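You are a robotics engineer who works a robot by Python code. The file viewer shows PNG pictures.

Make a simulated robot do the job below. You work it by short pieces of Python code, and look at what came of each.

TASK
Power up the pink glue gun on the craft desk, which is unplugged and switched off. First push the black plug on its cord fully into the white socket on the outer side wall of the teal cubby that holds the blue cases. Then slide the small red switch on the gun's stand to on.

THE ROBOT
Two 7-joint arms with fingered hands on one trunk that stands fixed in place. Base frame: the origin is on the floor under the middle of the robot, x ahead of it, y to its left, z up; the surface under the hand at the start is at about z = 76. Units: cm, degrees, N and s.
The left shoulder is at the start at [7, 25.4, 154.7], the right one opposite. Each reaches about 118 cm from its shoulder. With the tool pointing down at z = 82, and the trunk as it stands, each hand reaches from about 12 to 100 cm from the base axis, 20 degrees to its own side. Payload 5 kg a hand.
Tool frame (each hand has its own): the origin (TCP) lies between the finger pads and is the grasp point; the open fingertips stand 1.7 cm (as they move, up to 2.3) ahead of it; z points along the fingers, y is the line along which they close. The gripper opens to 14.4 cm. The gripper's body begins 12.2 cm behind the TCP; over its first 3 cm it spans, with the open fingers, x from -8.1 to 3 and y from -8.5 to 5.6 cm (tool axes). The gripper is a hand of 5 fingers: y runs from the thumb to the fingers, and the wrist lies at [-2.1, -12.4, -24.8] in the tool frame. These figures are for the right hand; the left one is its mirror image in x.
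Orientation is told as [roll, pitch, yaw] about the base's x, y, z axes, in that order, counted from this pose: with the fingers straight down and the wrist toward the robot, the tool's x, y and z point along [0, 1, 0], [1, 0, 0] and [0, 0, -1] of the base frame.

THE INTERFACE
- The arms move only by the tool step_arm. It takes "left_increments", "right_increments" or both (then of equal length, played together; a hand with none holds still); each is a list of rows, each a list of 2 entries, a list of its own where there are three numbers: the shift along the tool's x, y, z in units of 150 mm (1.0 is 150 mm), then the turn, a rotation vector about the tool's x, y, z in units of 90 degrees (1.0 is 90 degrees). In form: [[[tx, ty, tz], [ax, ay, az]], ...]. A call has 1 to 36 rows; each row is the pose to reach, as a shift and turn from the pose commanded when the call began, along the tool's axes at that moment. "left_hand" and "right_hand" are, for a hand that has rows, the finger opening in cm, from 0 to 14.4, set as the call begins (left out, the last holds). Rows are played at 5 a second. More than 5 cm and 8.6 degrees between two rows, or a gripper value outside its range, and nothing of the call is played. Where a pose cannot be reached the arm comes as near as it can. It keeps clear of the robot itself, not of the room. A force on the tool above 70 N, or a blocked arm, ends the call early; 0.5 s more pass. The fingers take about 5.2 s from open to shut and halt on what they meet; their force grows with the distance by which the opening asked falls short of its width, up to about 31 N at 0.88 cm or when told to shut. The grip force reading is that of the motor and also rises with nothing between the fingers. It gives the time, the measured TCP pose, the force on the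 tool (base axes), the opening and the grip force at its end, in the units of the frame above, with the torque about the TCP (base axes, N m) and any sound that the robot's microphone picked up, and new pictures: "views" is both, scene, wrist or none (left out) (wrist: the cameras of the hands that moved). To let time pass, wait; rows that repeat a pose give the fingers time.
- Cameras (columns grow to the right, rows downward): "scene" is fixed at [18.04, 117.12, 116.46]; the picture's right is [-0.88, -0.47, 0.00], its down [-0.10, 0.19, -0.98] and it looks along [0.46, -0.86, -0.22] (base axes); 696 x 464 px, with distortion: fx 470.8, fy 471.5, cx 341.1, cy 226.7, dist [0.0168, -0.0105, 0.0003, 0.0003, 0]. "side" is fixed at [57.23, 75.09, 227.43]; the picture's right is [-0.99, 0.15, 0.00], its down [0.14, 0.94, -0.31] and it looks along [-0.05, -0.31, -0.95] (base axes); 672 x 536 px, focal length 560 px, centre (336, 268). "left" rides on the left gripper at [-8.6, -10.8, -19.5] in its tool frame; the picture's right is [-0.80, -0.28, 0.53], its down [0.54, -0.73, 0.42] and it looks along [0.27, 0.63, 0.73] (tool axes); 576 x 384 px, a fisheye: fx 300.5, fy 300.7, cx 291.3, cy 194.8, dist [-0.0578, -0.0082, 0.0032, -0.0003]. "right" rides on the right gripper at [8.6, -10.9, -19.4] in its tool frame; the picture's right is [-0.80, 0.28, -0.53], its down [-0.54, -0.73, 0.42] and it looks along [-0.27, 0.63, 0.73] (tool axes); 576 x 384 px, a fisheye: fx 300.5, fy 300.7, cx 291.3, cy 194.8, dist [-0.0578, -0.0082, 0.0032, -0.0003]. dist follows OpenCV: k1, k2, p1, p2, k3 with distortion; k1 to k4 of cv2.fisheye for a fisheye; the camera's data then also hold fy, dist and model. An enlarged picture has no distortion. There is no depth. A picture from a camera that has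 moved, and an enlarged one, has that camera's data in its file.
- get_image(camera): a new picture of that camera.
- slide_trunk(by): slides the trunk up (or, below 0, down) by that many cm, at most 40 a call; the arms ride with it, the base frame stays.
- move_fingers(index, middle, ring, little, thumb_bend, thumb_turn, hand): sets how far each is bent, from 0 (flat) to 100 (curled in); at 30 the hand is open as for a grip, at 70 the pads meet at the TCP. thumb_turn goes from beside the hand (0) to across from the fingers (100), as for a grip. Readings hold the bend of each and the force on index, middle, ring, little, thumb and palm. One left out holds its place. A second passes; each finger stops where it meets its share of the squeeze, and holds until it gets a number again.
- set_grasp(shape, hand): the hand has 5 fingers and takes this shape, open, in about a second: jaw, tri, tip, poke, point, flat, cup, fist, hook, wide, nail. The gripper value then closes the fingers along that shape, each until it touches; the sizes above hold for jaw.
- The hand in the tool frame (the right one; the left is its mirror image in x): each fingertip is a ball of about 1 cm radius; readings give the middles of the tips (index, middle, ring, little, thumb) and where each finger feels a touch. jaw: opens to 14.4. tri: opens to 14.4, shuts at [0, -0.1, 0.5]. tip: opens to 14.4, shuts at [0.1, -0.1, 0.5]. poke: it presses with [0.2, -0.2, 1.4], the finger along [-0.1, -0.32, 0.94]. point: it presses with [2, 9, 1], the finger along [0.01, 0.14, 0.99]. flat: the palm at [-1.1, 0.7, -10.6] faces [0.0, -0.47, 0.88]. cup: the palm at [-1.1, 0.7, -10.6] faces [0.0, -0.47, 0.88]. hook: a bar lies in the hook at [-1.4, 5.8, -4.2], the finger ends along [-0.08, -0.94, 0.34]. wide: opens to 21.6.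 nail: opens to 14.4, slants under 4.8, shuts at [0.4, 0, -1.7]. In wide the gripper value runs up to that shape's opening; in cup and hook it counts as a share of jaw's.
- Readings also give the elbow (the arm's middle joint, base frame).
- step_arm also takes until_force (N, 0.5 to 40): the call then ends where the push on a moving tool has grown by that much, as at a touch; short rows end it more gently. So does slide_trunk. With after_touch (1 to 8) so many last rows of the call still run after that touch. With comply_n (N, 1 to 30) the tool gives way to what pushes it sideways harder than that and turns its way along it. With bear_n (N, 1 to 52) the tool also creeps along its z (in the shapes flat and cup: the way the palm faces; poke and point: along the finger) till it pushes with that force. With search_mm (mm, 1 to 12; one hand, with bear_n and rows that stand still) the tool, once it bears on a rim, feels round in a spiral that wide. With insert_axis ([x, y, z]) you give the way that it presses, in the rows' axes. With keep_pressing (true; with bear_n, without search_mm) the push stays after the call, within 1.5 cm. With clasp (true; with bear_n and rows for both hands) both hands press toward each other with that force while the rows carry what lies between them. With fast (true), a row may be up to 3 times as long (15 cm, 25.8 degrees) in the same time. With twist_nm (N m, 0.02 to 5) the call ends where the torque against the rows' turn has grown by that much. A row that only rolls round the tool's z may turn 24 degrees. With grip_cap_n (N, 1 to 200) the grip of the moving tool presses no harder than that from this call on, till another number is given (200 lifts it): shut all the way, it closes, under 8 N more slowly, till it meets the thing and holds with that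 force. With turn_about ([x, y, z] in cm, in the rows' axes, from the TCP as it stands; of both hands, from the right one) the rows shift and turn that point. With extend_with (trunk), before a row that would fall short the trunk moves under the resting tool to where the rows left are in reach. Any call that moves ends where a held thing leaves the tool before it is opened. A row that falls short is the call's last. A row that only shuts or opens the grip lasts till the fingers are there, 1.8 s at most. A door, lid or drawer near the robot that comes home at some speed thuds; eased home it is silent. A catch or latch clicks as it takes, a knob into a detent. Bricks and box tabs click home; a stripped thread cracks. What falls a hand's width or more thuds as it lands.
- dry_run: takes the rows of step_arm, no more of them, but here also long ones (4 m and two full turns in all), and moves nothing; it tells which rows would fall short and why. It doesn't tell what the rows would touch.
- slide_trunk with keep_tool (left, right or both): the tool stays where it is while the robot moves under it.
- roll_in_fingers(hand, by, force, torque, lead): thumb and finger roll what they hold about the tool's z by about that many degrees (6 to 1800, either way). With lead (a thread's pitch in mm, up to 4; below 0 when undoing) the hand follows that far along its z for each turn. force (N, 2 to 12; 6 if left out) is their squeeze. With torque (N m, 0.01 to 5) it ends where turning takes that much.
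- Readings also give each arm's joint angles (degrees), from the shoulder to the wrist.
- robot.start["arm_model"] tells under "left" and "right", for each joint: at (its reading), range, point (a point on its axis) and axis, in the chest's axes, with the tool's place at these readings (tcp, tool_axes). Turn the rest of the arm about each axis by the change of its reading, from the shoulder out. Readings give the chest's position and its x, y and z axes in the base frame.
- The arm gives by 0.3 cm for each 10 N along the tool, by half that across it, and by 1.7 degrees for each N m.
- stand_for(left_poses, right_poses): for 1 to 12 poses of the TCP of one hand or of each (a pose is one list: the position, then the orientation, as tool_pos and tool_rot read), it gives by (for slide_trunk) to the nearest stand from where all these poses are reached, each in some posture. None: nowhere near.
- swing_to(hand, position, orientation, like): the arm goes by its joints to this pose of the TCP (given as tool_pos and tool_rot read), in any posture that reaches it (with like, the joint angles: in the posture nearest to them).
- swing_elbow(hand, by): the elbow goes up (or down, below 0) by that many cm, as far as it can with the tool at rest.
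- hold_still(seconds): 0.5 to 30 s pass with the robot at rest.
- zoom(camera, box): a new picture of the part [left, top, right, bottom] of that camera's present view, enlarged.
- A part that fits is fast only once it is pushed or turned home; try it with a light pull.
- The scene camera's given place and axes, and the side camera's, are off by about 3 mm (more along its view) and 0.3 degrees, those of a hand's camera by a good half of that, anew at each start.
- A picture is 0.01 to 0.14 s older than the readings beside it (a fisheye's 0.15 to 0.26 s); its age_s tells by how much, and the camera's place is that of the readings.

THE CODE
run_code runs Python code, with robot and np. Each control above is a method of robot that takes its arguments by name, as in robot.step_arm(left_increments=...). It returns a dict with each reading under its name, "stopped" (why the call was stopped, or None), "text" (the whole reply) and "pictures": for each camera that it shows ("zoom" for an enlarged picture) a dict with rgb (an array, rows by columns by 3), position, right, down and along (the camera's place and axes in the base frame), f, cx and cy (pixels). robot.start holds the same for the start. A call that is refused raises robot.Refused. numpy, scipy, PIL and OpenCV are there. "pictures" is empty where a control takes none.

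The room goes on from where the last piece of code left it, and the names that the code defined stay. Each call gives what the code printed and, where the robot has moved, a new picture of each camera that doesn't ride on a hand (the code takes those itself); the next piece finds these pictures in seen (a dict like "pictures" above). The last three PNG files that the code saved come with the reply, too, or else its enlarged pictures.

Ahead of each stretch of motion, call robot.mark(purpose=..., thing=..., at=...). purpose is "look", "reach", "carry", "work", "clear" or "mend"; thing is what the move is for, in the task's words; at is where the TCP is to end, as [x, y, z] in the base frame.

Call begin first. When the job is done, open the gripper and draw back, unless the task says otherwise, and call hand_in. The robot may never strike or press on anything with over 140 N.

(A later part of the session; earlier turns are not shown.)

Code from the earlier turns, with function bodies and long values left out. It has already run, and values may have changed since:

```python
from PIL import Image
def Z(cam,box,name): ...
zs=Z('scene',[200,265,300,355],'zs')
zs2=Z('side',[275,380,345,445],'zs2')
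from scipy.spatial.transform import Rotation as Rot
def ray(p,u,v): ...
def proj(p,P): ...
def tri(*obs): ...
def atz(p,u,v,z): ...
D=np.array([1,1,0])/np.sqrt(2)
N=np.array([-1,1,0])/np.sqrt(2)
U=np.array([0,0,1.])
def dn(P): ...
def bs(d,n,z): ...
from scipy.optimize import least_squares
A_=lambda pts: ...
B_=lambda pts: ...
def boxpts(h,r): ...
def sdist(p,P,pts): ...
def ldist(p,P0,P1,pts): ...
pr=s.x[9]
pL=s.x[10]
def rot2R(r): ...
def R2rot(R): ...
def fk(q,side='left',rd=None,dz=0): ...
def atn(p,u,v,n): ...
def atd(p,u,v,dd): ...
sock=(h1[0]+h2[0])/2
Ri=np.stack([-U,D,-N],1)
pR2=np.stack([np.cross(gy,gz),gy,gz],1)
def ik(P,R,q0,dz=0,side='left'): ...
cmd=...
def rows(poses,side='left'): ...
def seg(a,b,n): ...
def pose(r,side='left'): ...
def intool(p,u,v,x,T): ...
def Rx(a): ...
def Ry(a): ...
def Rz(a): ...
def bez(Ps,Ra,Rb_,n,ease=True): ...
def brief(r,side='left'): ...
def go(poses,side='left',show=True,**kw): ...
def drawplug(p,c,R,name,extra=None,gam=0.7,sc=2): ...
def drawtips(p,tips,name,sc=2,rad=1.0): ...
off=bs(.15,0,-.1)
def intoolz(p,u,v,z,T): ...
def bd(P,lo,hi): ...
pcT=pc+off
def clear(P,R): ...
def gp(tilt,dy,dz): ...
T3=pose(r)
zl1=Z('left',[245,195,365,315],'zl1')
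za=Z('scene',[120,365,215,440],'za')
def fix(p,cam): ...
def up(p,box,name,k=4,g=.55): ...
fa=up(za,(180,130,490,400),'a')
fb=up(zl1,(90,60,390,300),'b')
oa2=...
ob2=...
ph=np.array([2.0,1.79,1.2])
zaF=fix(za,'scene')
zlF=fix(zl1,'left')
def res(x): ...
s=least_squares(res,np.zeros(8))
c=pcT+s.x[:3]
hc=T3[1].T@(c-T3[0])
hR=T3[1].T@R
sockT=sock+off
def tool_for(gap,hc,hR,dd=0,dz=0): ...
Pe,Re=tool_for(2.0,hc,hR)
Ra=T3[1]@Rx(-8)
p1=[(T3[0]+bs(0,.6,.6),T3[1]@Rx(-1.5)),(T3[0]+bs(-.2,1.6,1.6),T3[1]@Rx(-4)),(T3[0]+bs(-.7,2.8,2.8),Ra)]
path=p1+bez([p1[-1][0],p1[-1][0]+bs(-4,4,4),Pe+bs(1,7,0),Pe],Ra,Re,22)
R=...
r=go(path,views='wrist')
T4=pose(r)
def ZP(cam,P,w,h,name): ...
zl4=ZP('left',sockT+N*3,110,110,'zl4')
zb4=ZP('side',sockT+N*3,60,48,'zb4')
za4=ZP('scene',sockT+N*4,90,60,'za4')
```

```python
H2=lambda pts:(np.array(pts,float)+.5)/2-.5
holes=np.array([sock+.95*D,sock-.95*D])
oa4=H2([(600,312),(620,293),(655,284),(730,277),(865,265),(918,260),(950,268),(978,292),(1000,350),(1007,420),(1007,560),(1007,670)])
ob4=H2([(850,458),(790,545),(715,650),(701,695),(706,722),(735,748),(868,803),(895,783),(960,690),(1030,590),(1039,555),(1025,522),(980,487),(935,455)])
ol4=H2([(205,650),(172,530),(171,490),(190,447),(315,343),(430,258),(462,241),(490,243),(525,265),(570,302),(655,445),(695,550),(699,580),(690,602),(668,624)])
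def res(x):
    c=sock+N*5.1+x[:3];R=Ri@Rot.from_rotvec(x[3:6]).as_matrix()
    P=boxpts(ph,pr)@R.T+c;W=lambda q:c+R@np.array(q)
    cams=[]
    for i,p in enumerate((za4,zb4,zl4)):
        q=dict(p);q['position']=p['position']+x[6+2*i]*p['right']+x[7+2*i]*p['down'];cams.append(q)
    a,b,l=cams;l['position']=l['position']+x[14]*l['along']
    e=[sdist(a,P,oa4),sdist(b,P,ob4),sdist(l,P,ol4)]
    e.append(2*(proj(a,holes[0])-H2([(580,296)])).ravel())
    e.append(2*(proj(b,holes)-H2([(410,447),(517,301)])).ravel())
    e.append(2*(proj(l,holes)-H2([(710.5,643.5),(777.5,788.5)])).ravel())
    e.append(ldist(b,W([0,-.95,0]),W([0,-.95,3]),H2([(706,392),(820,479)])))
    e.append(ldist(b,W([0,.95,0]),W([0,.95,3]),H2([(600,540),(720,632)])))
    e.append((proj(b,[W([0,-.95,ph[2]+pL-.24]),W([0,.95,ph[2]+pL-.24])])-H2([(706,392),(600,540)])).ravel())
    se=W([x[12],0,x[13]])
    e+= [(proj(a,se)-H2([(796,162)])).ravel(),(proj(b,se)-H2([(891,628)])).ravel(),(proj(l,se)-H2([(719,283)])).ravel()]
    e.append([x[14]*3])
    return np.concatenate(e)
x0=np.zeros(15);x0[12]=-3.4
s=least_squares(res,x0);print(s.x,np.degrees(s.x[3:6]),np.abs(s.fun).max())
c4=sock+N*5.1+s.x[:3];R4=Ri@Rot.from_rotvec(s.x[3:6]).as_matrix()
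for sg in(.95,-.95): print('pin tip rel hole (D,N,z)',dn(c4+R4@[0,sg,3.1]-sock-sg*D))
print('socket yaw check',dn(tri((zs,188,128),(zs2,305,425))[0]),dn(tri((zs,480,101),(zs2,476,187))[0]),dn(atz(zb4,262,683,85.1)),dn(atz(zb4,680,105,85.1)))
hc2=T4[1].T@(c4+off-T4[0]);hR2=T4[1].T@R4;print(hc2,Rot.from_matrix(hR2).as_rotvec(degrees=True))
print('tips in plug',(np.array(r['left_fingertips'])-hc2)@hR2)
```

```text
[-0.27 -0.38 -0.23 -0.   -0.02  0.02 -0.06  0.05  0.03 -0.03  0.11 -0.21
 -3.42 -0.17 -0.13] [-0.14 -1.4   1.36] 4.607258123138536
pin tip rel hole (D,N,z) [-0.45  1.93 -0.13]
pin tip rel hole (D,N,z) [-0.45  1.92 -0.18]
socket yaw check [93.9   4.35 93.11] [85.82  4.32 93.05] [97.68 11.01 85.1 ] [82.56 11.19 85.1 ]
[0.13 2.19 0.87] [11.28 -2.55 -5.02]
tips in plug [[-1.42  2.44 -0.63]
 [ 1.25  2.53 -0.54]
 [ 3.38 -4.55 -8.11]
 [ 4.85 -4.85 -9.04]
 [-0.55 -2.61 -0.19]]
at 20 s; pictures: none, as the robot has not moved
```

```python
print(s.fun.round(1))
hRm=Rot.from_matrix([hR,hR2,hR2]).mean().as_matrix()
tipH=hc2+hR2@[0,0,3.1];hcm=tipH-hRm@[0,0,3.1]
robot.mark(purpose='work',thing='black plug',at=[float(x) for x in tool_for(-1.9,hcm,hRm)[0]])
cmd['left']=((cmd['left'][0]+T4[0])/2,T4[1])
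r=go([tool_for(1.3,hcm,hRm,dd=-.1),tool_for(.7,hcm,hRm),tool_for(.3,hcm,hRm)]);T5=pose(r)
print('tip rel',dn(T5[0]+T5[1]@tipH-sockT),Rot.from_matrix(Ri.T@T5[1]@hRm).as_rotvec(degrees=True))
zl5=ZP('left',sockT+N*2,110,110,'zl4');zb5=ZP('side',sockT+N*3,60,48,'zb4')
```

```text
[-1.   0.5  0.8  0.8  0.6  0.9 -0.3  0.4  0.1 -0.1 -0.5 -0.8 -0.9 -1.8
 -1.6 -2.3 -1.  -1.7 -4.6 -2.2 -2.4 -2.1 -0.8  0.5  0.2 -0.7 -1.   0.9
 -1.1  0.7  1.6 -1.6  0.2  0.4  0.2 -0.  -0.7 -2.6 -0.7 -0.9 -1.   0.4
 -2.  -0.2  0.5 -0.1 -1.4 -0.8  0.2 -1.8 -0.6 -0.5 -0.4 -0.3 -0.2 -0.8
 -1.2 -0.8 -1.  -1.4  1.   0.3 -1.6  0.2 -1.1 -0.4]
stopped: None t 20.8
left_tool_pos: [56.16, 68.03, 88.89]
left_tool_rot: [-88.4, -5.6, 56.4]
left_ft_force: [-0.6, -0.2, -0.8]
left_wrist_torque: [0.02, 0.0, 0.0]
left_finger_gap: 3.71
left_finger_force: 21.7
left_shape: fingers
left_bend: [48.0, 49.0, 95.0, 96.0, 74.0, 100.0]
left_finger forces: [11.2, 10.0, 0.1, 0.1, 21.2, 0.0]
left_fingertips: [[-1.05, 4.82, 0.68], [1.61, 4.65, 0.89], [3.55, -1.0, -7.85], [5.03, -1.25, -8.77], [-0.62, -0.28, 0.15]]
left_touch: [[-0.99, 4.07, 0.62], [1.47, 3.89, 0.73], -, -, [-0.54, 0.52, 0.34]]
left_joint angles: [-18.2, 20.0, 39.2, 84.7, 130.4, -36.6, -20.4]
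left_elbow: [-3.96, 43.63, 95.14]
left joints allow a turn about the tool's z of: [100.0, -190.0]
chest position: [0.71, 0.24, 136.65]
TCP dnz [87.82  8.39 88.89]
tip rel [ 0.09  0.37 -0.03] [-0.07  0.15  0.02]
at 21 s; pictures: scene, side, zl4.png, zb4.png
```

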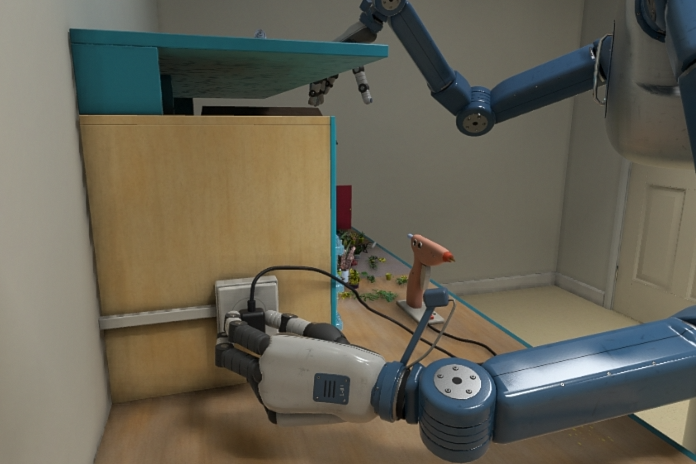

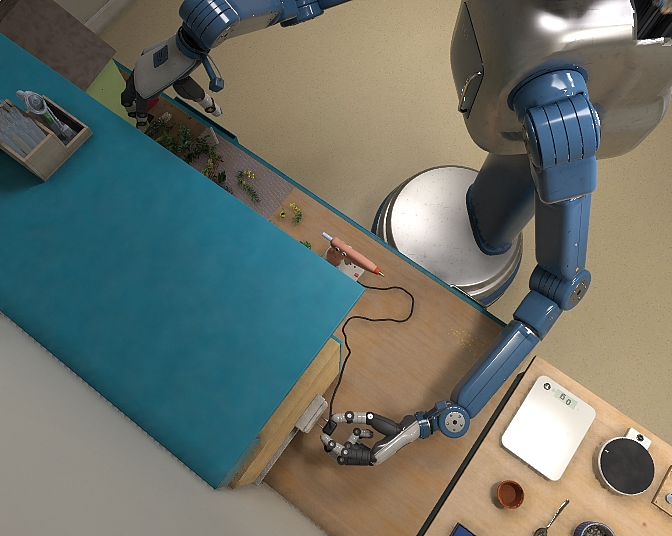

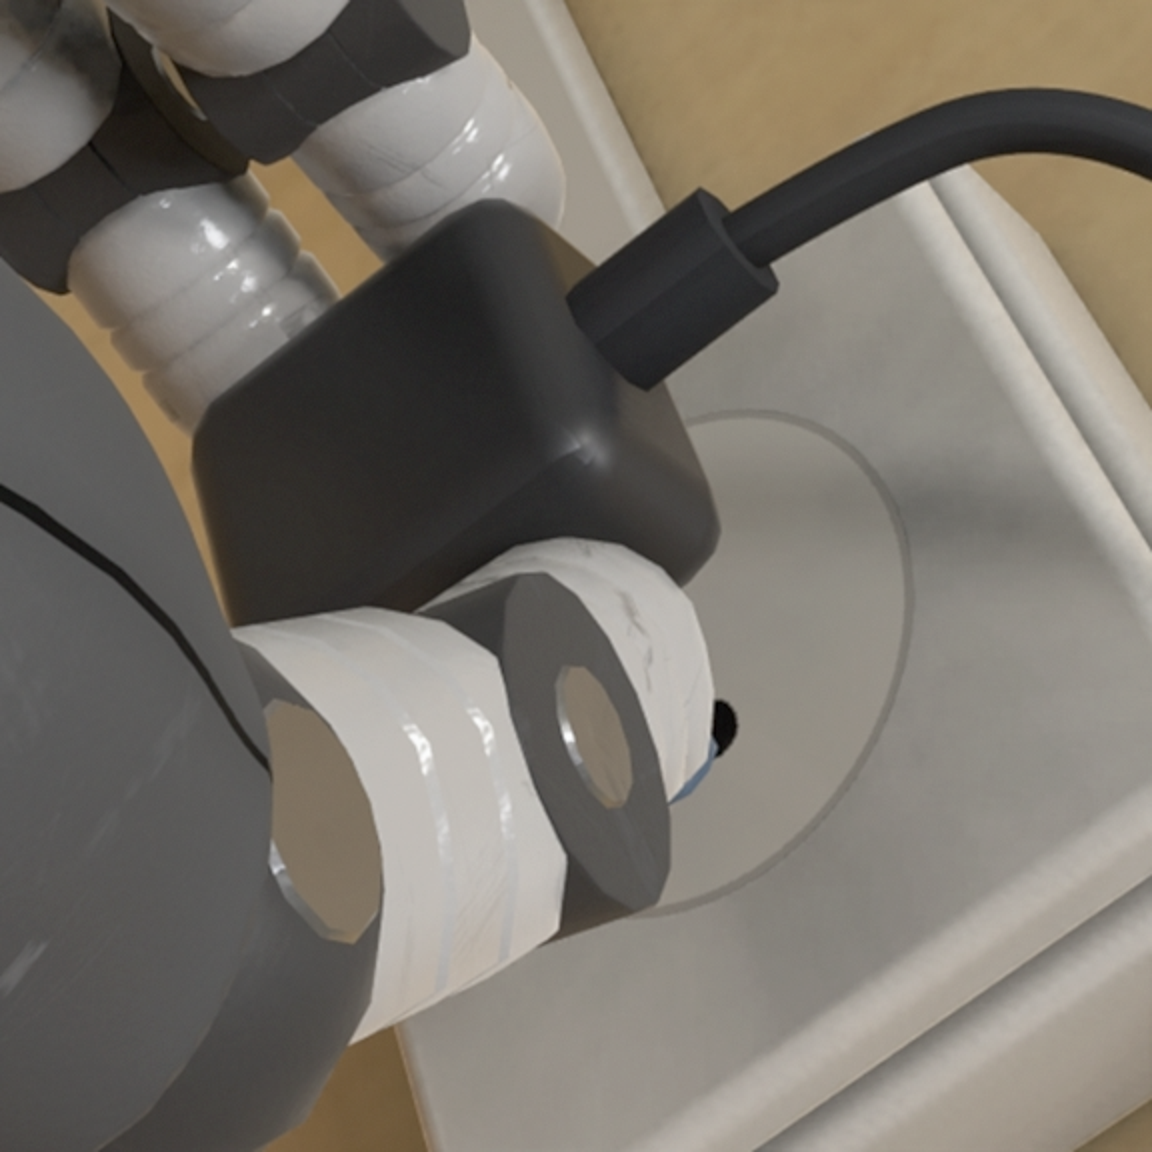

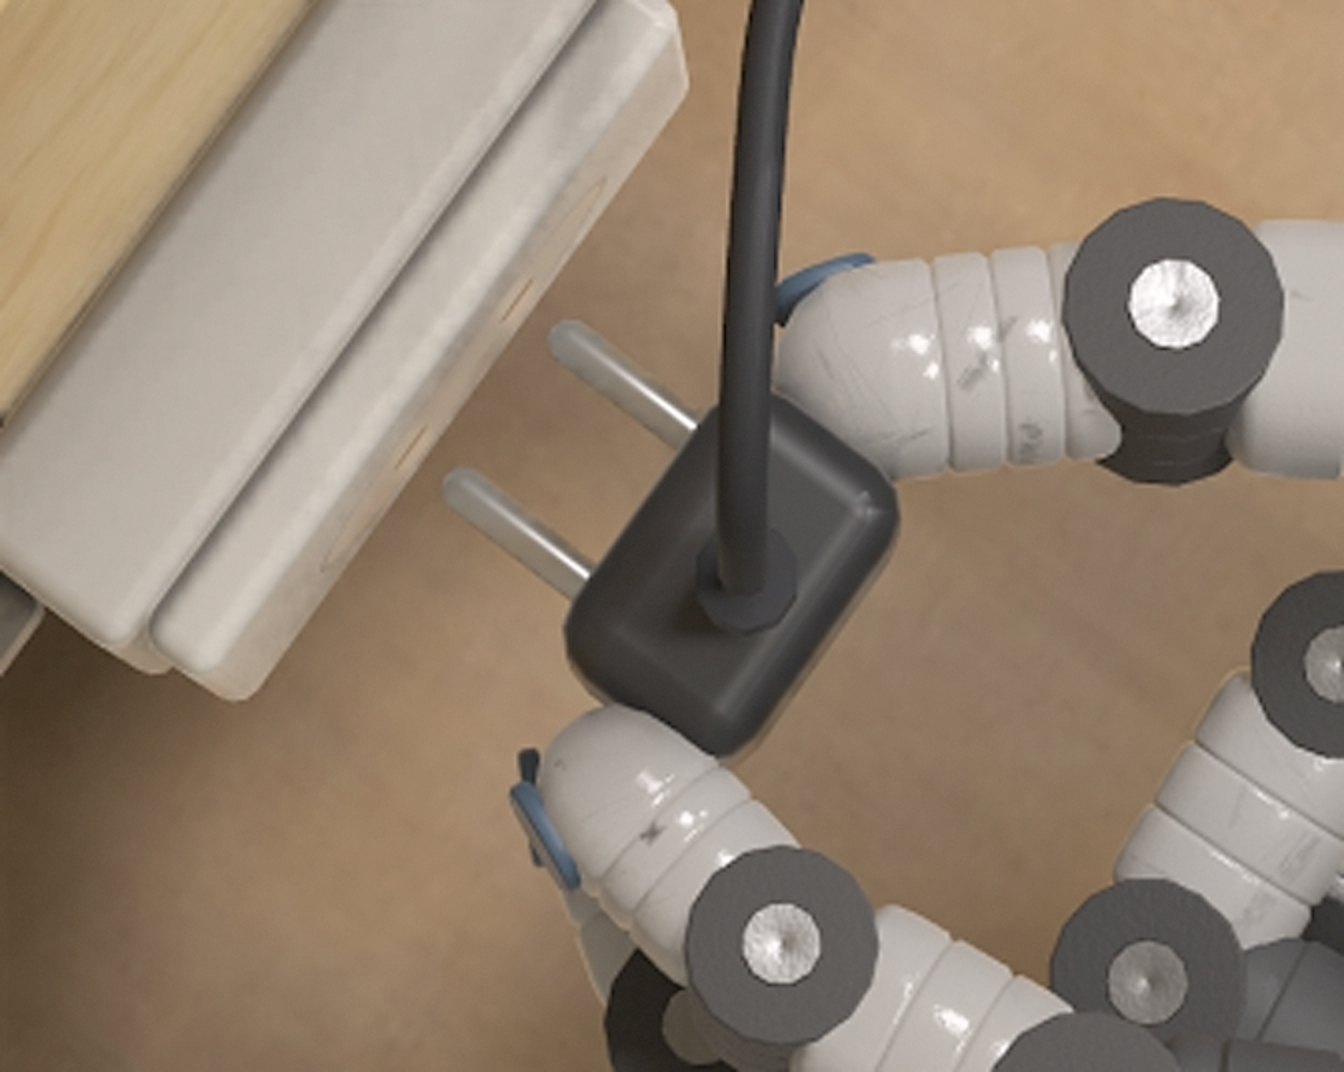

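```python
cmd['left']=T5
r=go([(T5[0]-N*d,T5[1]) for d in np.arange(.2,2.81,.2)],until_force=14);T6=pose(r)
print('tip rel',dn(T6[0]+T6[1]@tipH-sockT),Rot.from_matrix(Ri.T@T6[1]@hRm).as_rotvec(degrees=True),'F',dn(r['left_ft_force']))
zl5=ZP('left',sockT+N*2,110,110,'zl4');zb5=ZP('side',sockT+N*3,60,48,'zb4')
```

```text
stopped: None t 24.0
left_tool_pos: [57.54, 66.54, 89.06]
left_tool_rot: [-88.7, -5.4, 57.2]
left_ft_force: [-9.9, 8.3, -1.3]
left_wrist_torque: [-0.02, 0.04, 0.26]
left_finger_gap: 3.7
left_finger_force: 23.7
left_shape: fingers
left_bend: [48.0, 49.0, 95.0, 96.0, 74.0, 100.0]
left_finger forces: [12.6, 10.9, 0.1, 0.0, 24.5, 0.0]
left_fingertips: [[-1.0, 4.92, 0.63], [1.61, 4.65, 0.89], [3.55, -1.0, -7.85], [5.03, -1.25, -8.77], [-0.63, -0.28, 0.11]]
left_touch: [[-1.07, 4.2, 0.59], [1.5, 3.89, 0.74], -, -, [-0.51, 0.51, 0.29]]
left_joint angles: [-17.5, 19.0, 37.8, 86.3, 128.8, -34.0, -19.7]
left_elbow: [-3.62, 42.59, 94.26]
left joints allow a turn about the tool's z of: [100.0, -200.0]
chest position: [0.5, 0.38, 136.58]
TCP dnz [87.74  6.36 89.06]
tip rel [ 0.06 -1.63  0.16] [-0.84 -0.18 -0.11] F [-1.13 12.87 -1.3 ]
at 24 s; pictures: scene, side, zl4.png, zb4.png
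```

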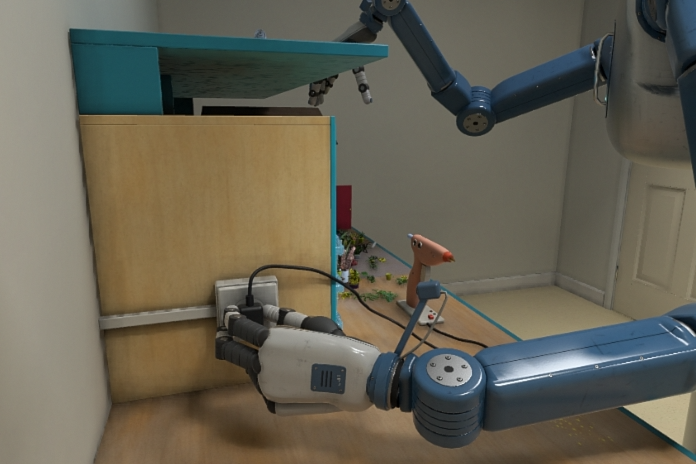

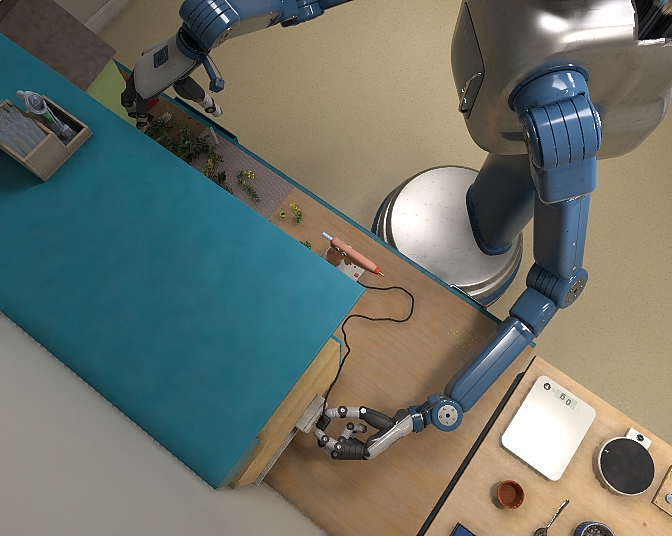

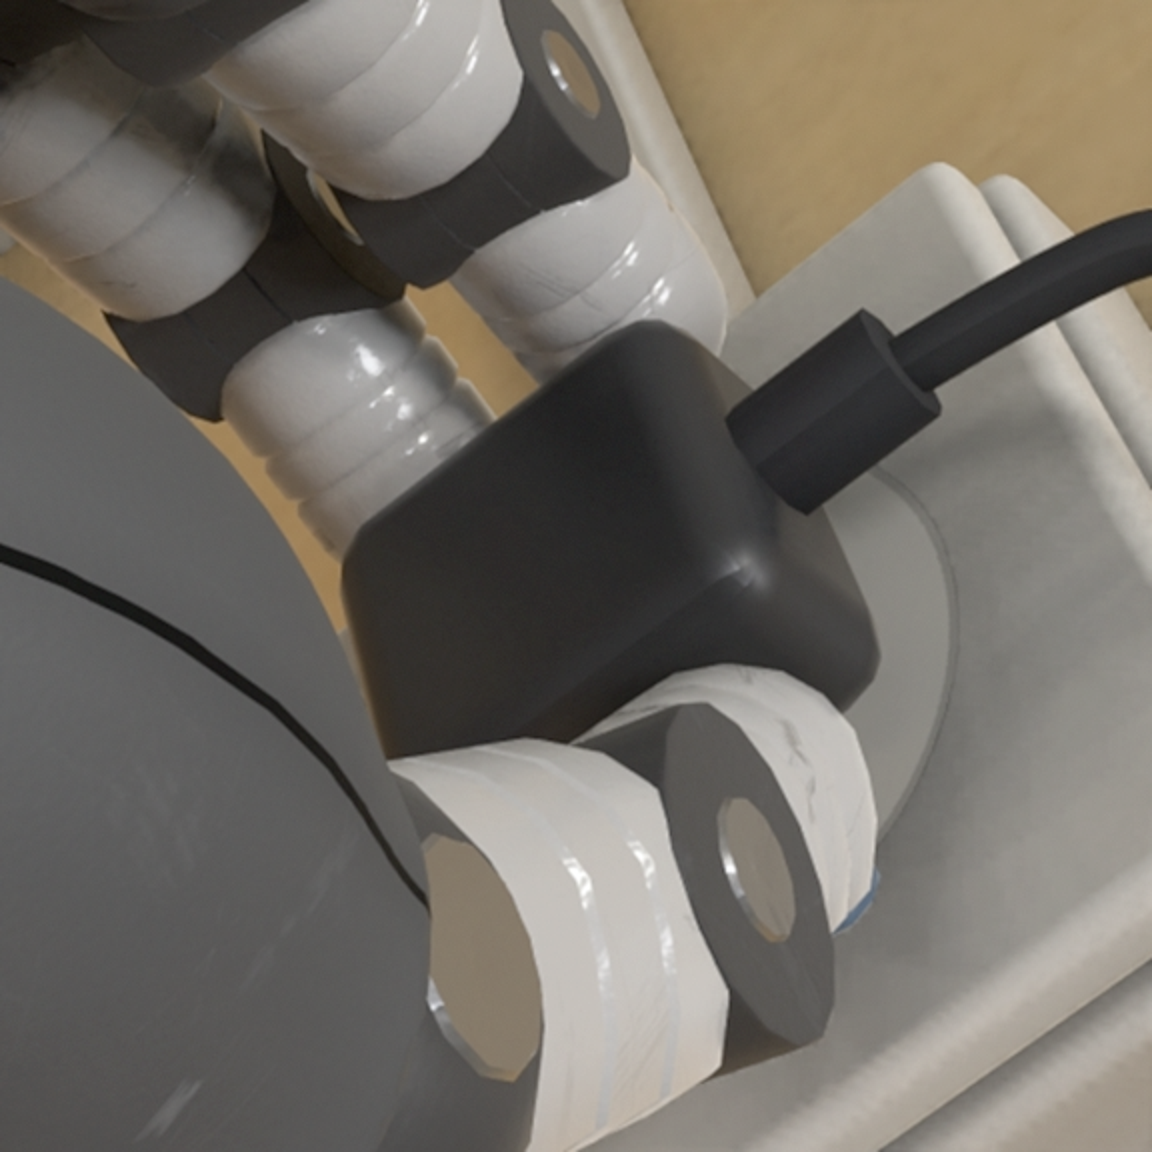

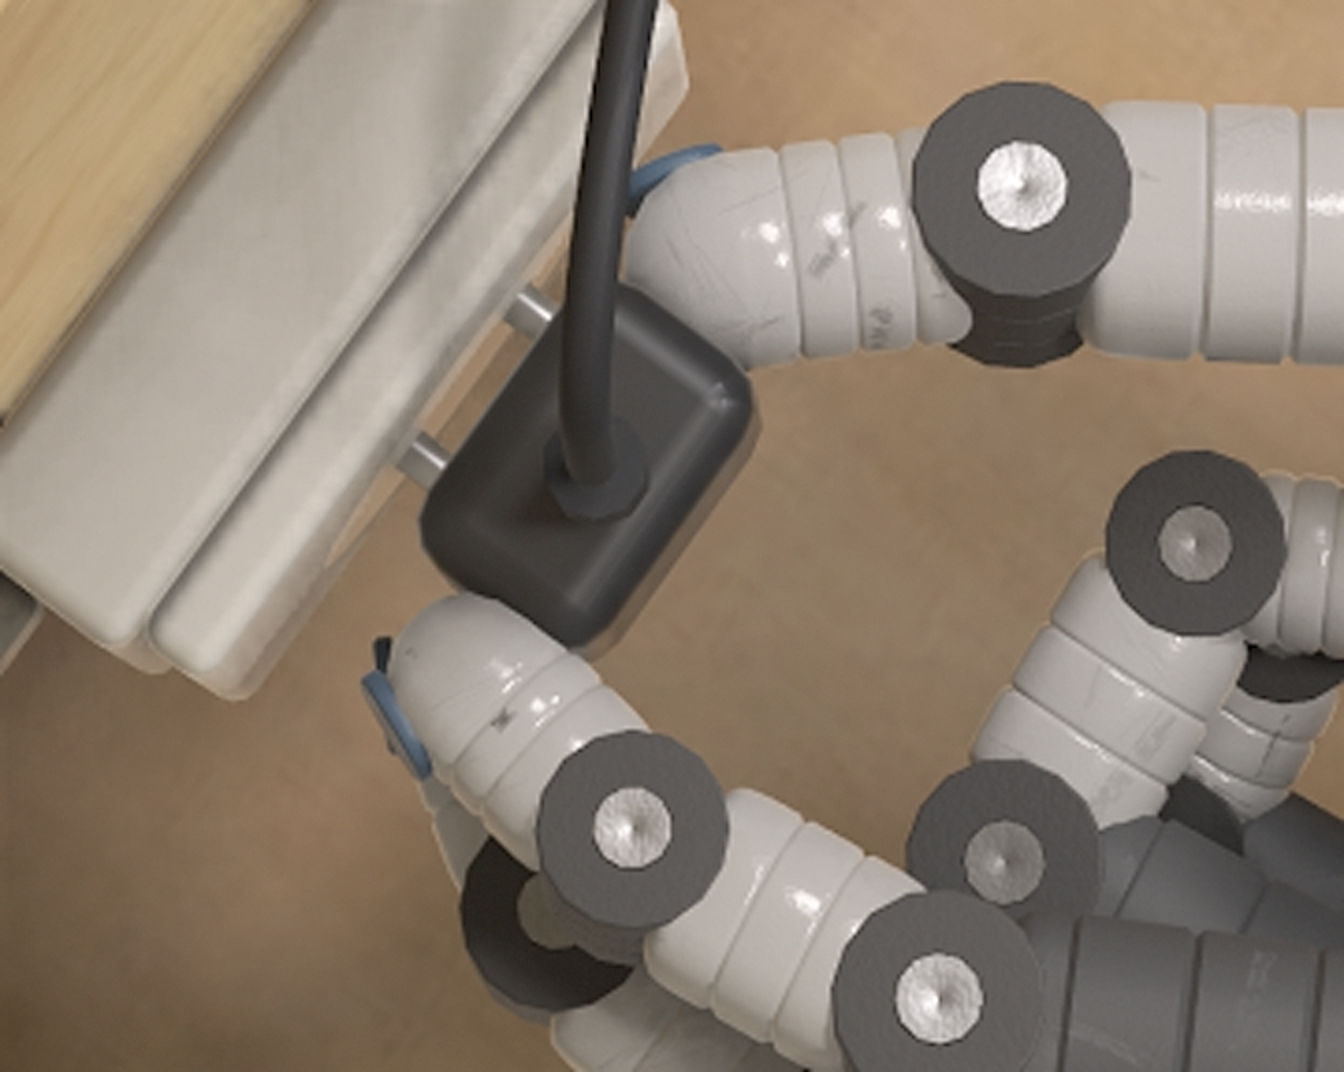

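```python
P0,R0_=cmd['left']
r=go([(P0-N*d-U*min(d,.4)*.3,R0_) for d in np.arange(.2,1.41,.2)],until_force=16);T6=pose(r)
print('tip rel',dn(T6[0]+T6[1]@tipH-sockT),Rot.from_matrix(Ri.T@T6[1]@hRm).as_rotvec(degrees=True),'F',dn(r['left_ft_force']))
zb5=ZP('side',sockT+N*3,60,48,'zb4');zg3=ZP('side',[44.5,28,77.5],50,40,'zg3')
```

```text
stopped: stopped in row 6 (left hand): the force on the tool changed by as much as was asked; the commanded pose now lies on the row's line, as far along as the tool got t 25.7
left_tool_pos: [57.55, 66.32, 88.79]
left_tool_rot: [-88.8, -5.6, 57.2]
left_ft_force: [-6.8, 2.9, -0.1]
left_wrist_torque: [-0.01, -0.02, 0.05]
left_finger_gap: 3.7
left_finger_force: 24.6
left_shape: fingers
left_bend: [47.0, 49.0, 95.0, 96.0, 74.0, 100.0]
left_finger forces: [11.9, 10.7, 0.0, 0.0, 25.7, 0.1]
left_fingertips: [[-1.0, 4.92, 0.63], [1.6, 4.74, 0.8], [3.55, -1.0, -7.85], [5.03, -1.25, -8.77], [-0.66, -0.17, 0.15]]
left_touch: [[-1.14, 4.16, 0.66], [1.52, 4.03, 0.67], -, -, [-0.62, 0.66, 0.29]]
left_joint angles: [-17.0, 18.4, 38.2, 85.9, 128.7, -34.6, -20.2]
left_elbow: [-3.04, 42.15, 94.41]
left joints allow a turn about the tool's z of: [100.0, -200.0]
chest position: [0.45, 0.22, 136.68]
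stopped in row 6 (left hand): the force on the tool changed by as much as was asked; the commanded pose now lies on the row's line, as far along as the tool got
TCP dnz [87.59  6.2  88.79]
tip rel [-0.09 -1.79 -0.1 ] [-0.83 -0.23  0.1 ] F [-2.76  6.86 -0.1 ]
at 26 s; pictures: scene, side, zb4.png, zg3.png
```

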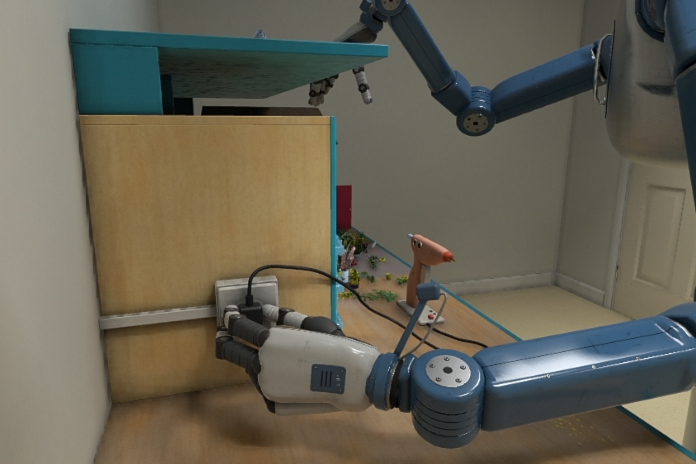

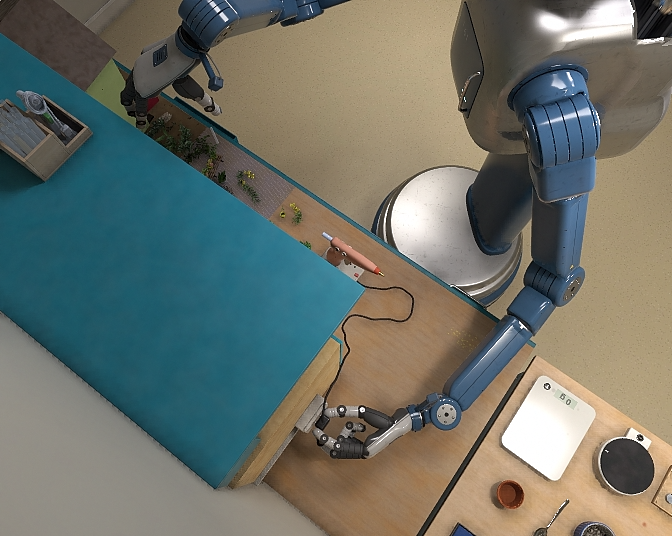

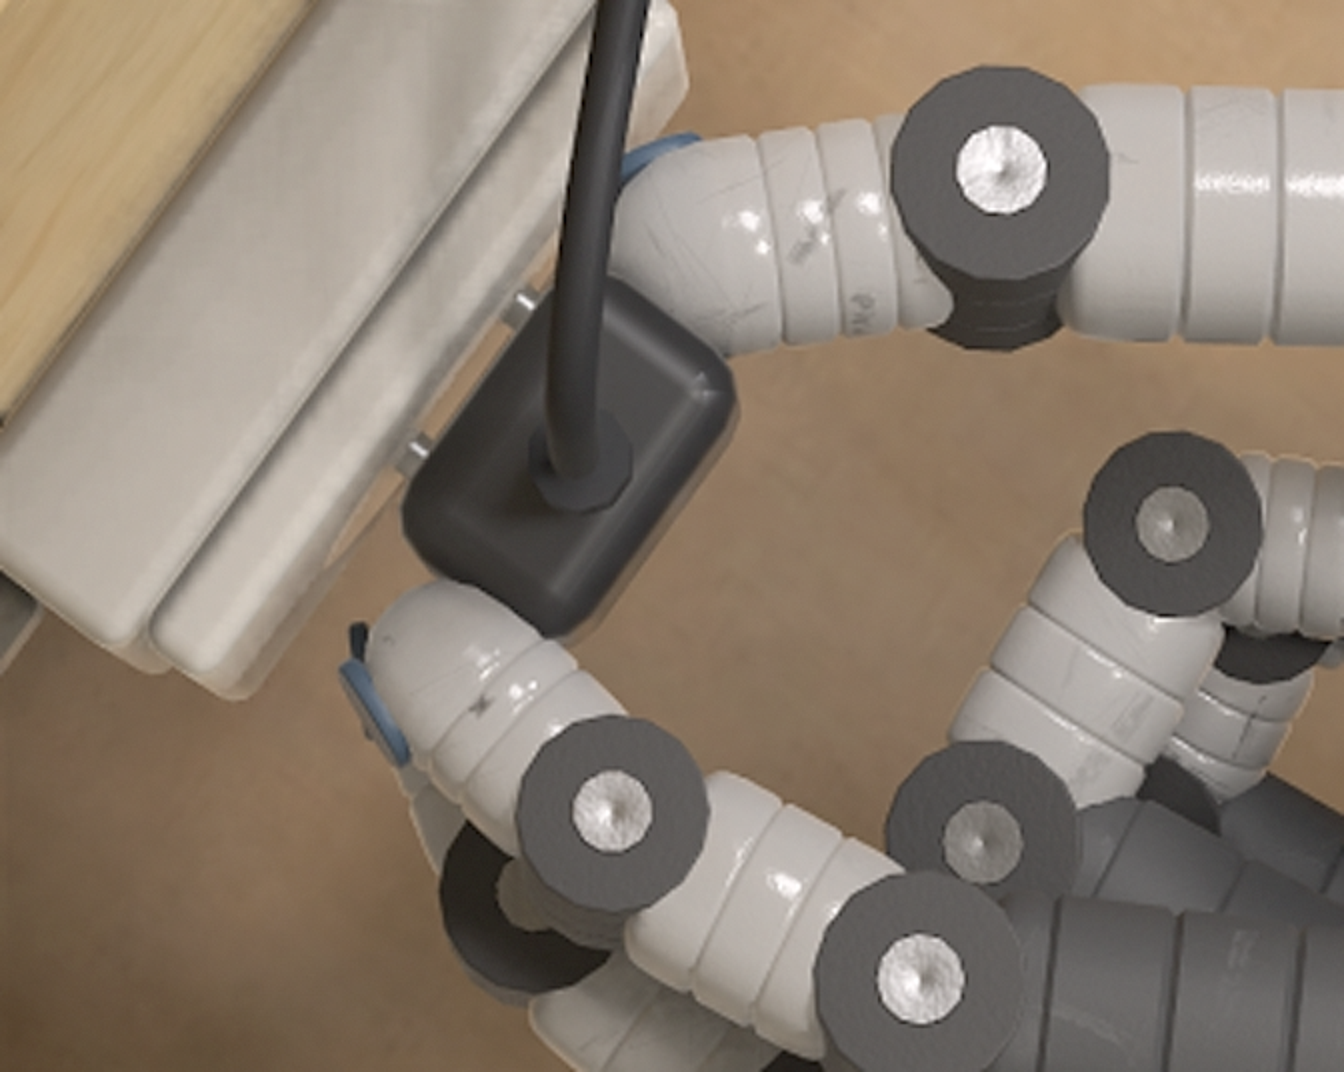

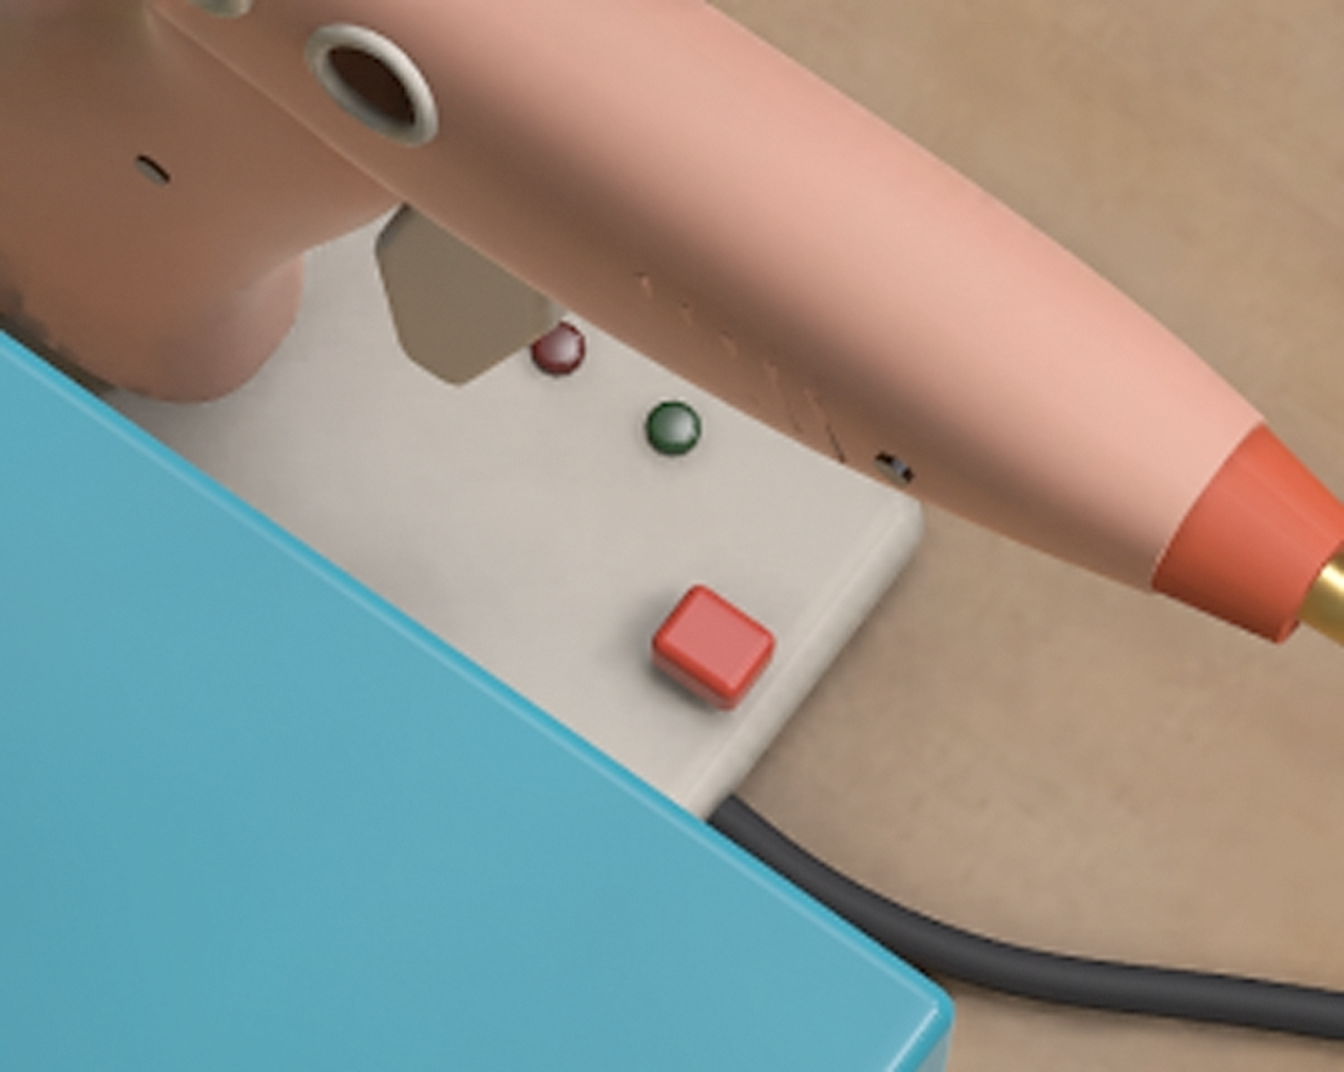

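```python
ax=[float(x) for x in T6[1].T@(-N)]
try:
    r=go([cmd['left']]*8,bear_n=38,insert_axis=ax)
except robot.Refused as e:
    print(e)
T6=pose(r)
print('tip rel',dn(T6[0]+T6[1]@tipH-sockT),Rot.from_matrix(Ri.T@T6[1]@hRm).as_rotvec(degrees=True),'F',dn(r['left_ft_force']))
zb6=ZP('side',sockT+N*3,60,48,'zb4');zg3=ZP('scene',[44.5,28,77.5],60,40,'zg3')
```

```text
stopped: None t 27.7
left_tool_pos: [57.62, 66.08, 88.73]
left_tool_rot: [-89.2, -5.8, 57.6]
left_ft_force: [-39.0, 18.4, 1.9]
left_mean force: [-29.69, 15.85, 1.17]
left_wrist_torque: [-0.09, -0.47, 0.24]
left_finger_gap: 3.65
left_finger_force: 41.6
left_shape: fingers
left_bend: [47.0, 48.0, 95.0, 96.0, 74.0, 100.0]
left_finger forces: [13.8, 12.6, 0.0, 0.1, 57.5, 0.0]
left_fingertips: [[-0.99, 5.08, 0.71], [1.56, 4.76, 0.9], [3.55, -1.0, -7.85], [5.03, -1.25, -8.77], [-0.75, -0.01, -0.06]]
left_touch: [[-1.14, 4.55, 0.39], [1.46, 4.13, 0.72], -, -, [-0.93, 0.24, 0.74]]
left_joint angles: [-16.5, 17.7, 37.9, 86.3, 128.0, -34.0, -20.3]
left_elbow: [-2.8, 41.53, 94.02]
left joints allow a turn about the tool's z of: [100.0, -210.0]
chest position: [0.11, 0.57, 136.69]
TCP dnz [87.47  5.98 88.73]
tip rel [-0.19 -1.99 -0.13] [-1.19 -0.58  0.38] F [-14.57  40.59   1.9 ]
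at 28 s; pictures: scene, side, zb4.png, zg3.png
```

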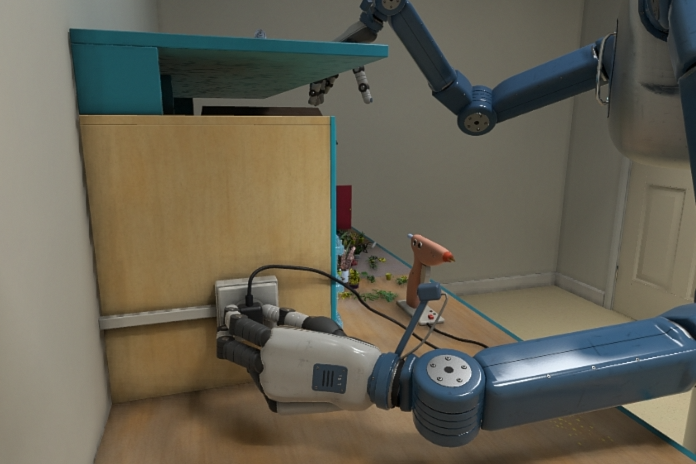

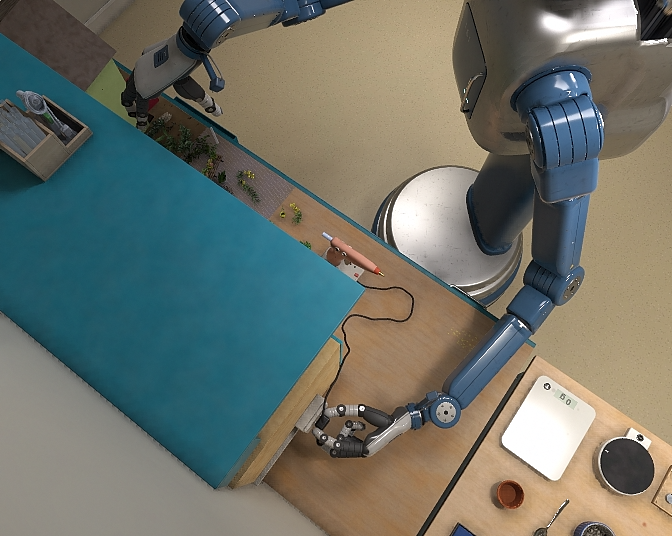

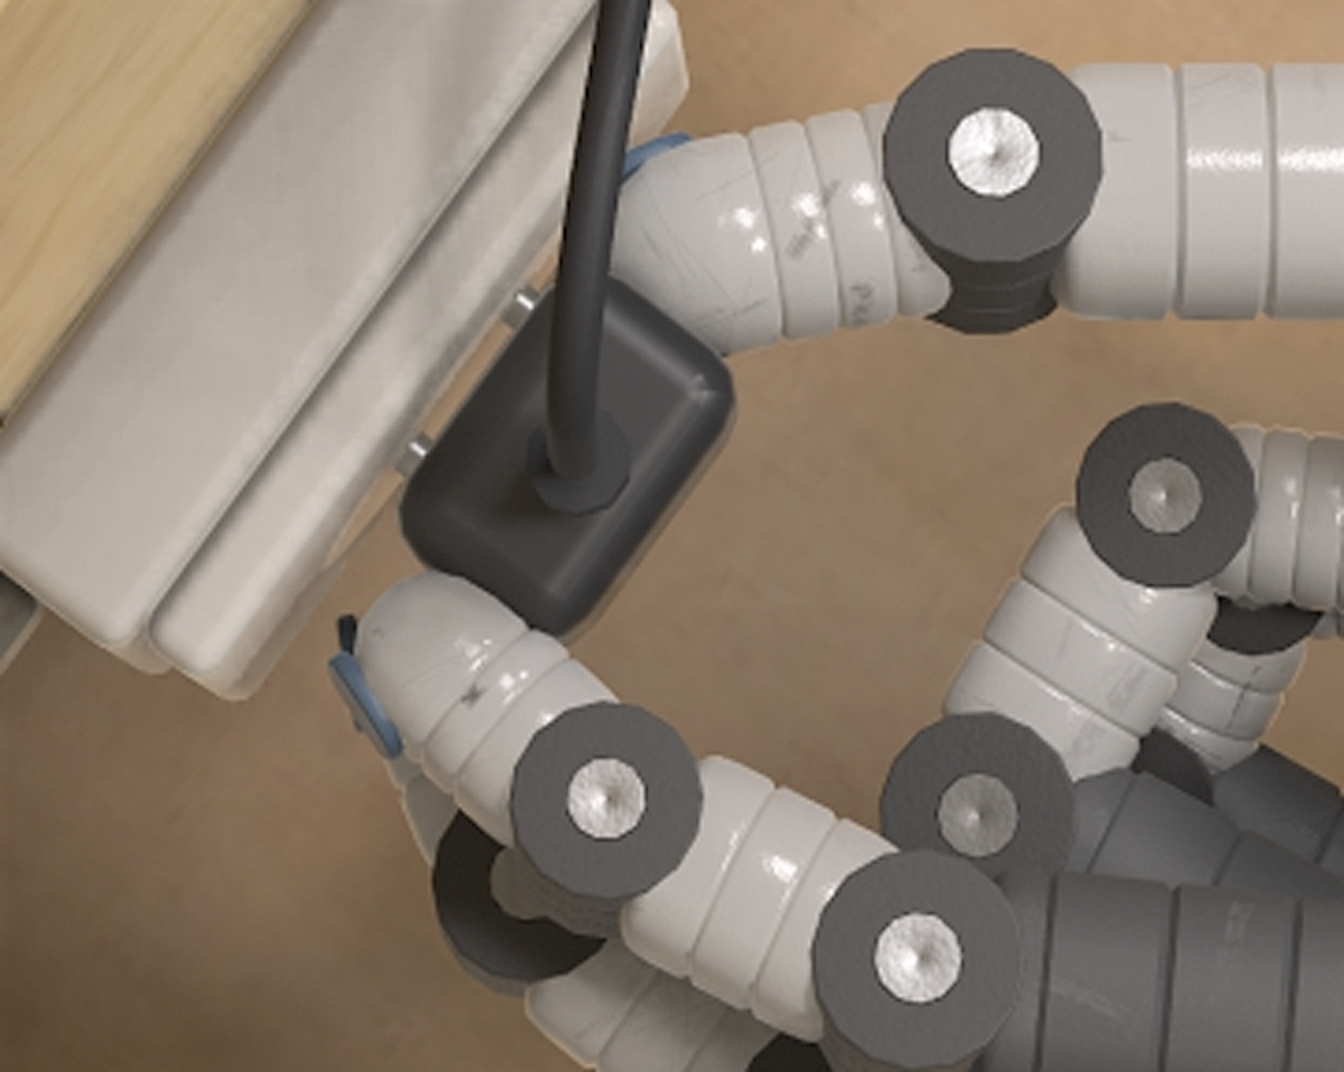

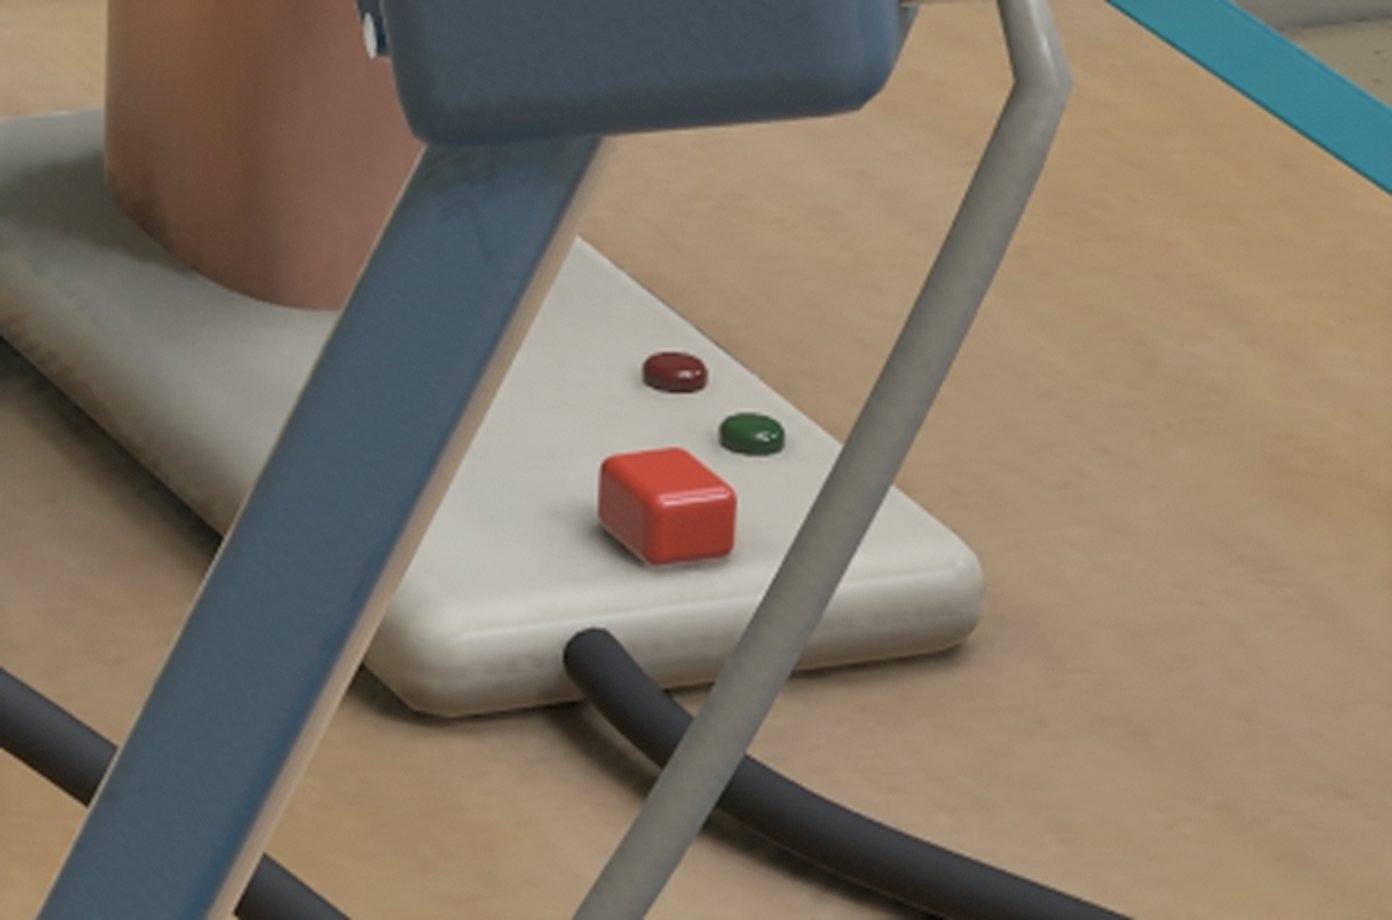

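```python
g=robot.get_image(camera='left');print(g['text'])
zl6=ZP('left',sockT+N*2,110,110,'zl4');za6=ZP('scene',sockT+N*2,90,60,'za4')
print(zl6['position'],T6[0]+T6[1]@[-8.6,-10.8,-19.5],T5[0]+T5[1]@[-8.6,-10.8,-19.5],zl4['position']-(T4[0]+T4[1]@[-8.6,-10.8,-19.5]))
```

```text
taken
[35.13 66.56 96.57] [35.02 66.63 96.46] [33.68 68.99 96.93] [ 0.03 -0.22  0.13]
at 28 s; pictures: zl4.png, za4.png
```

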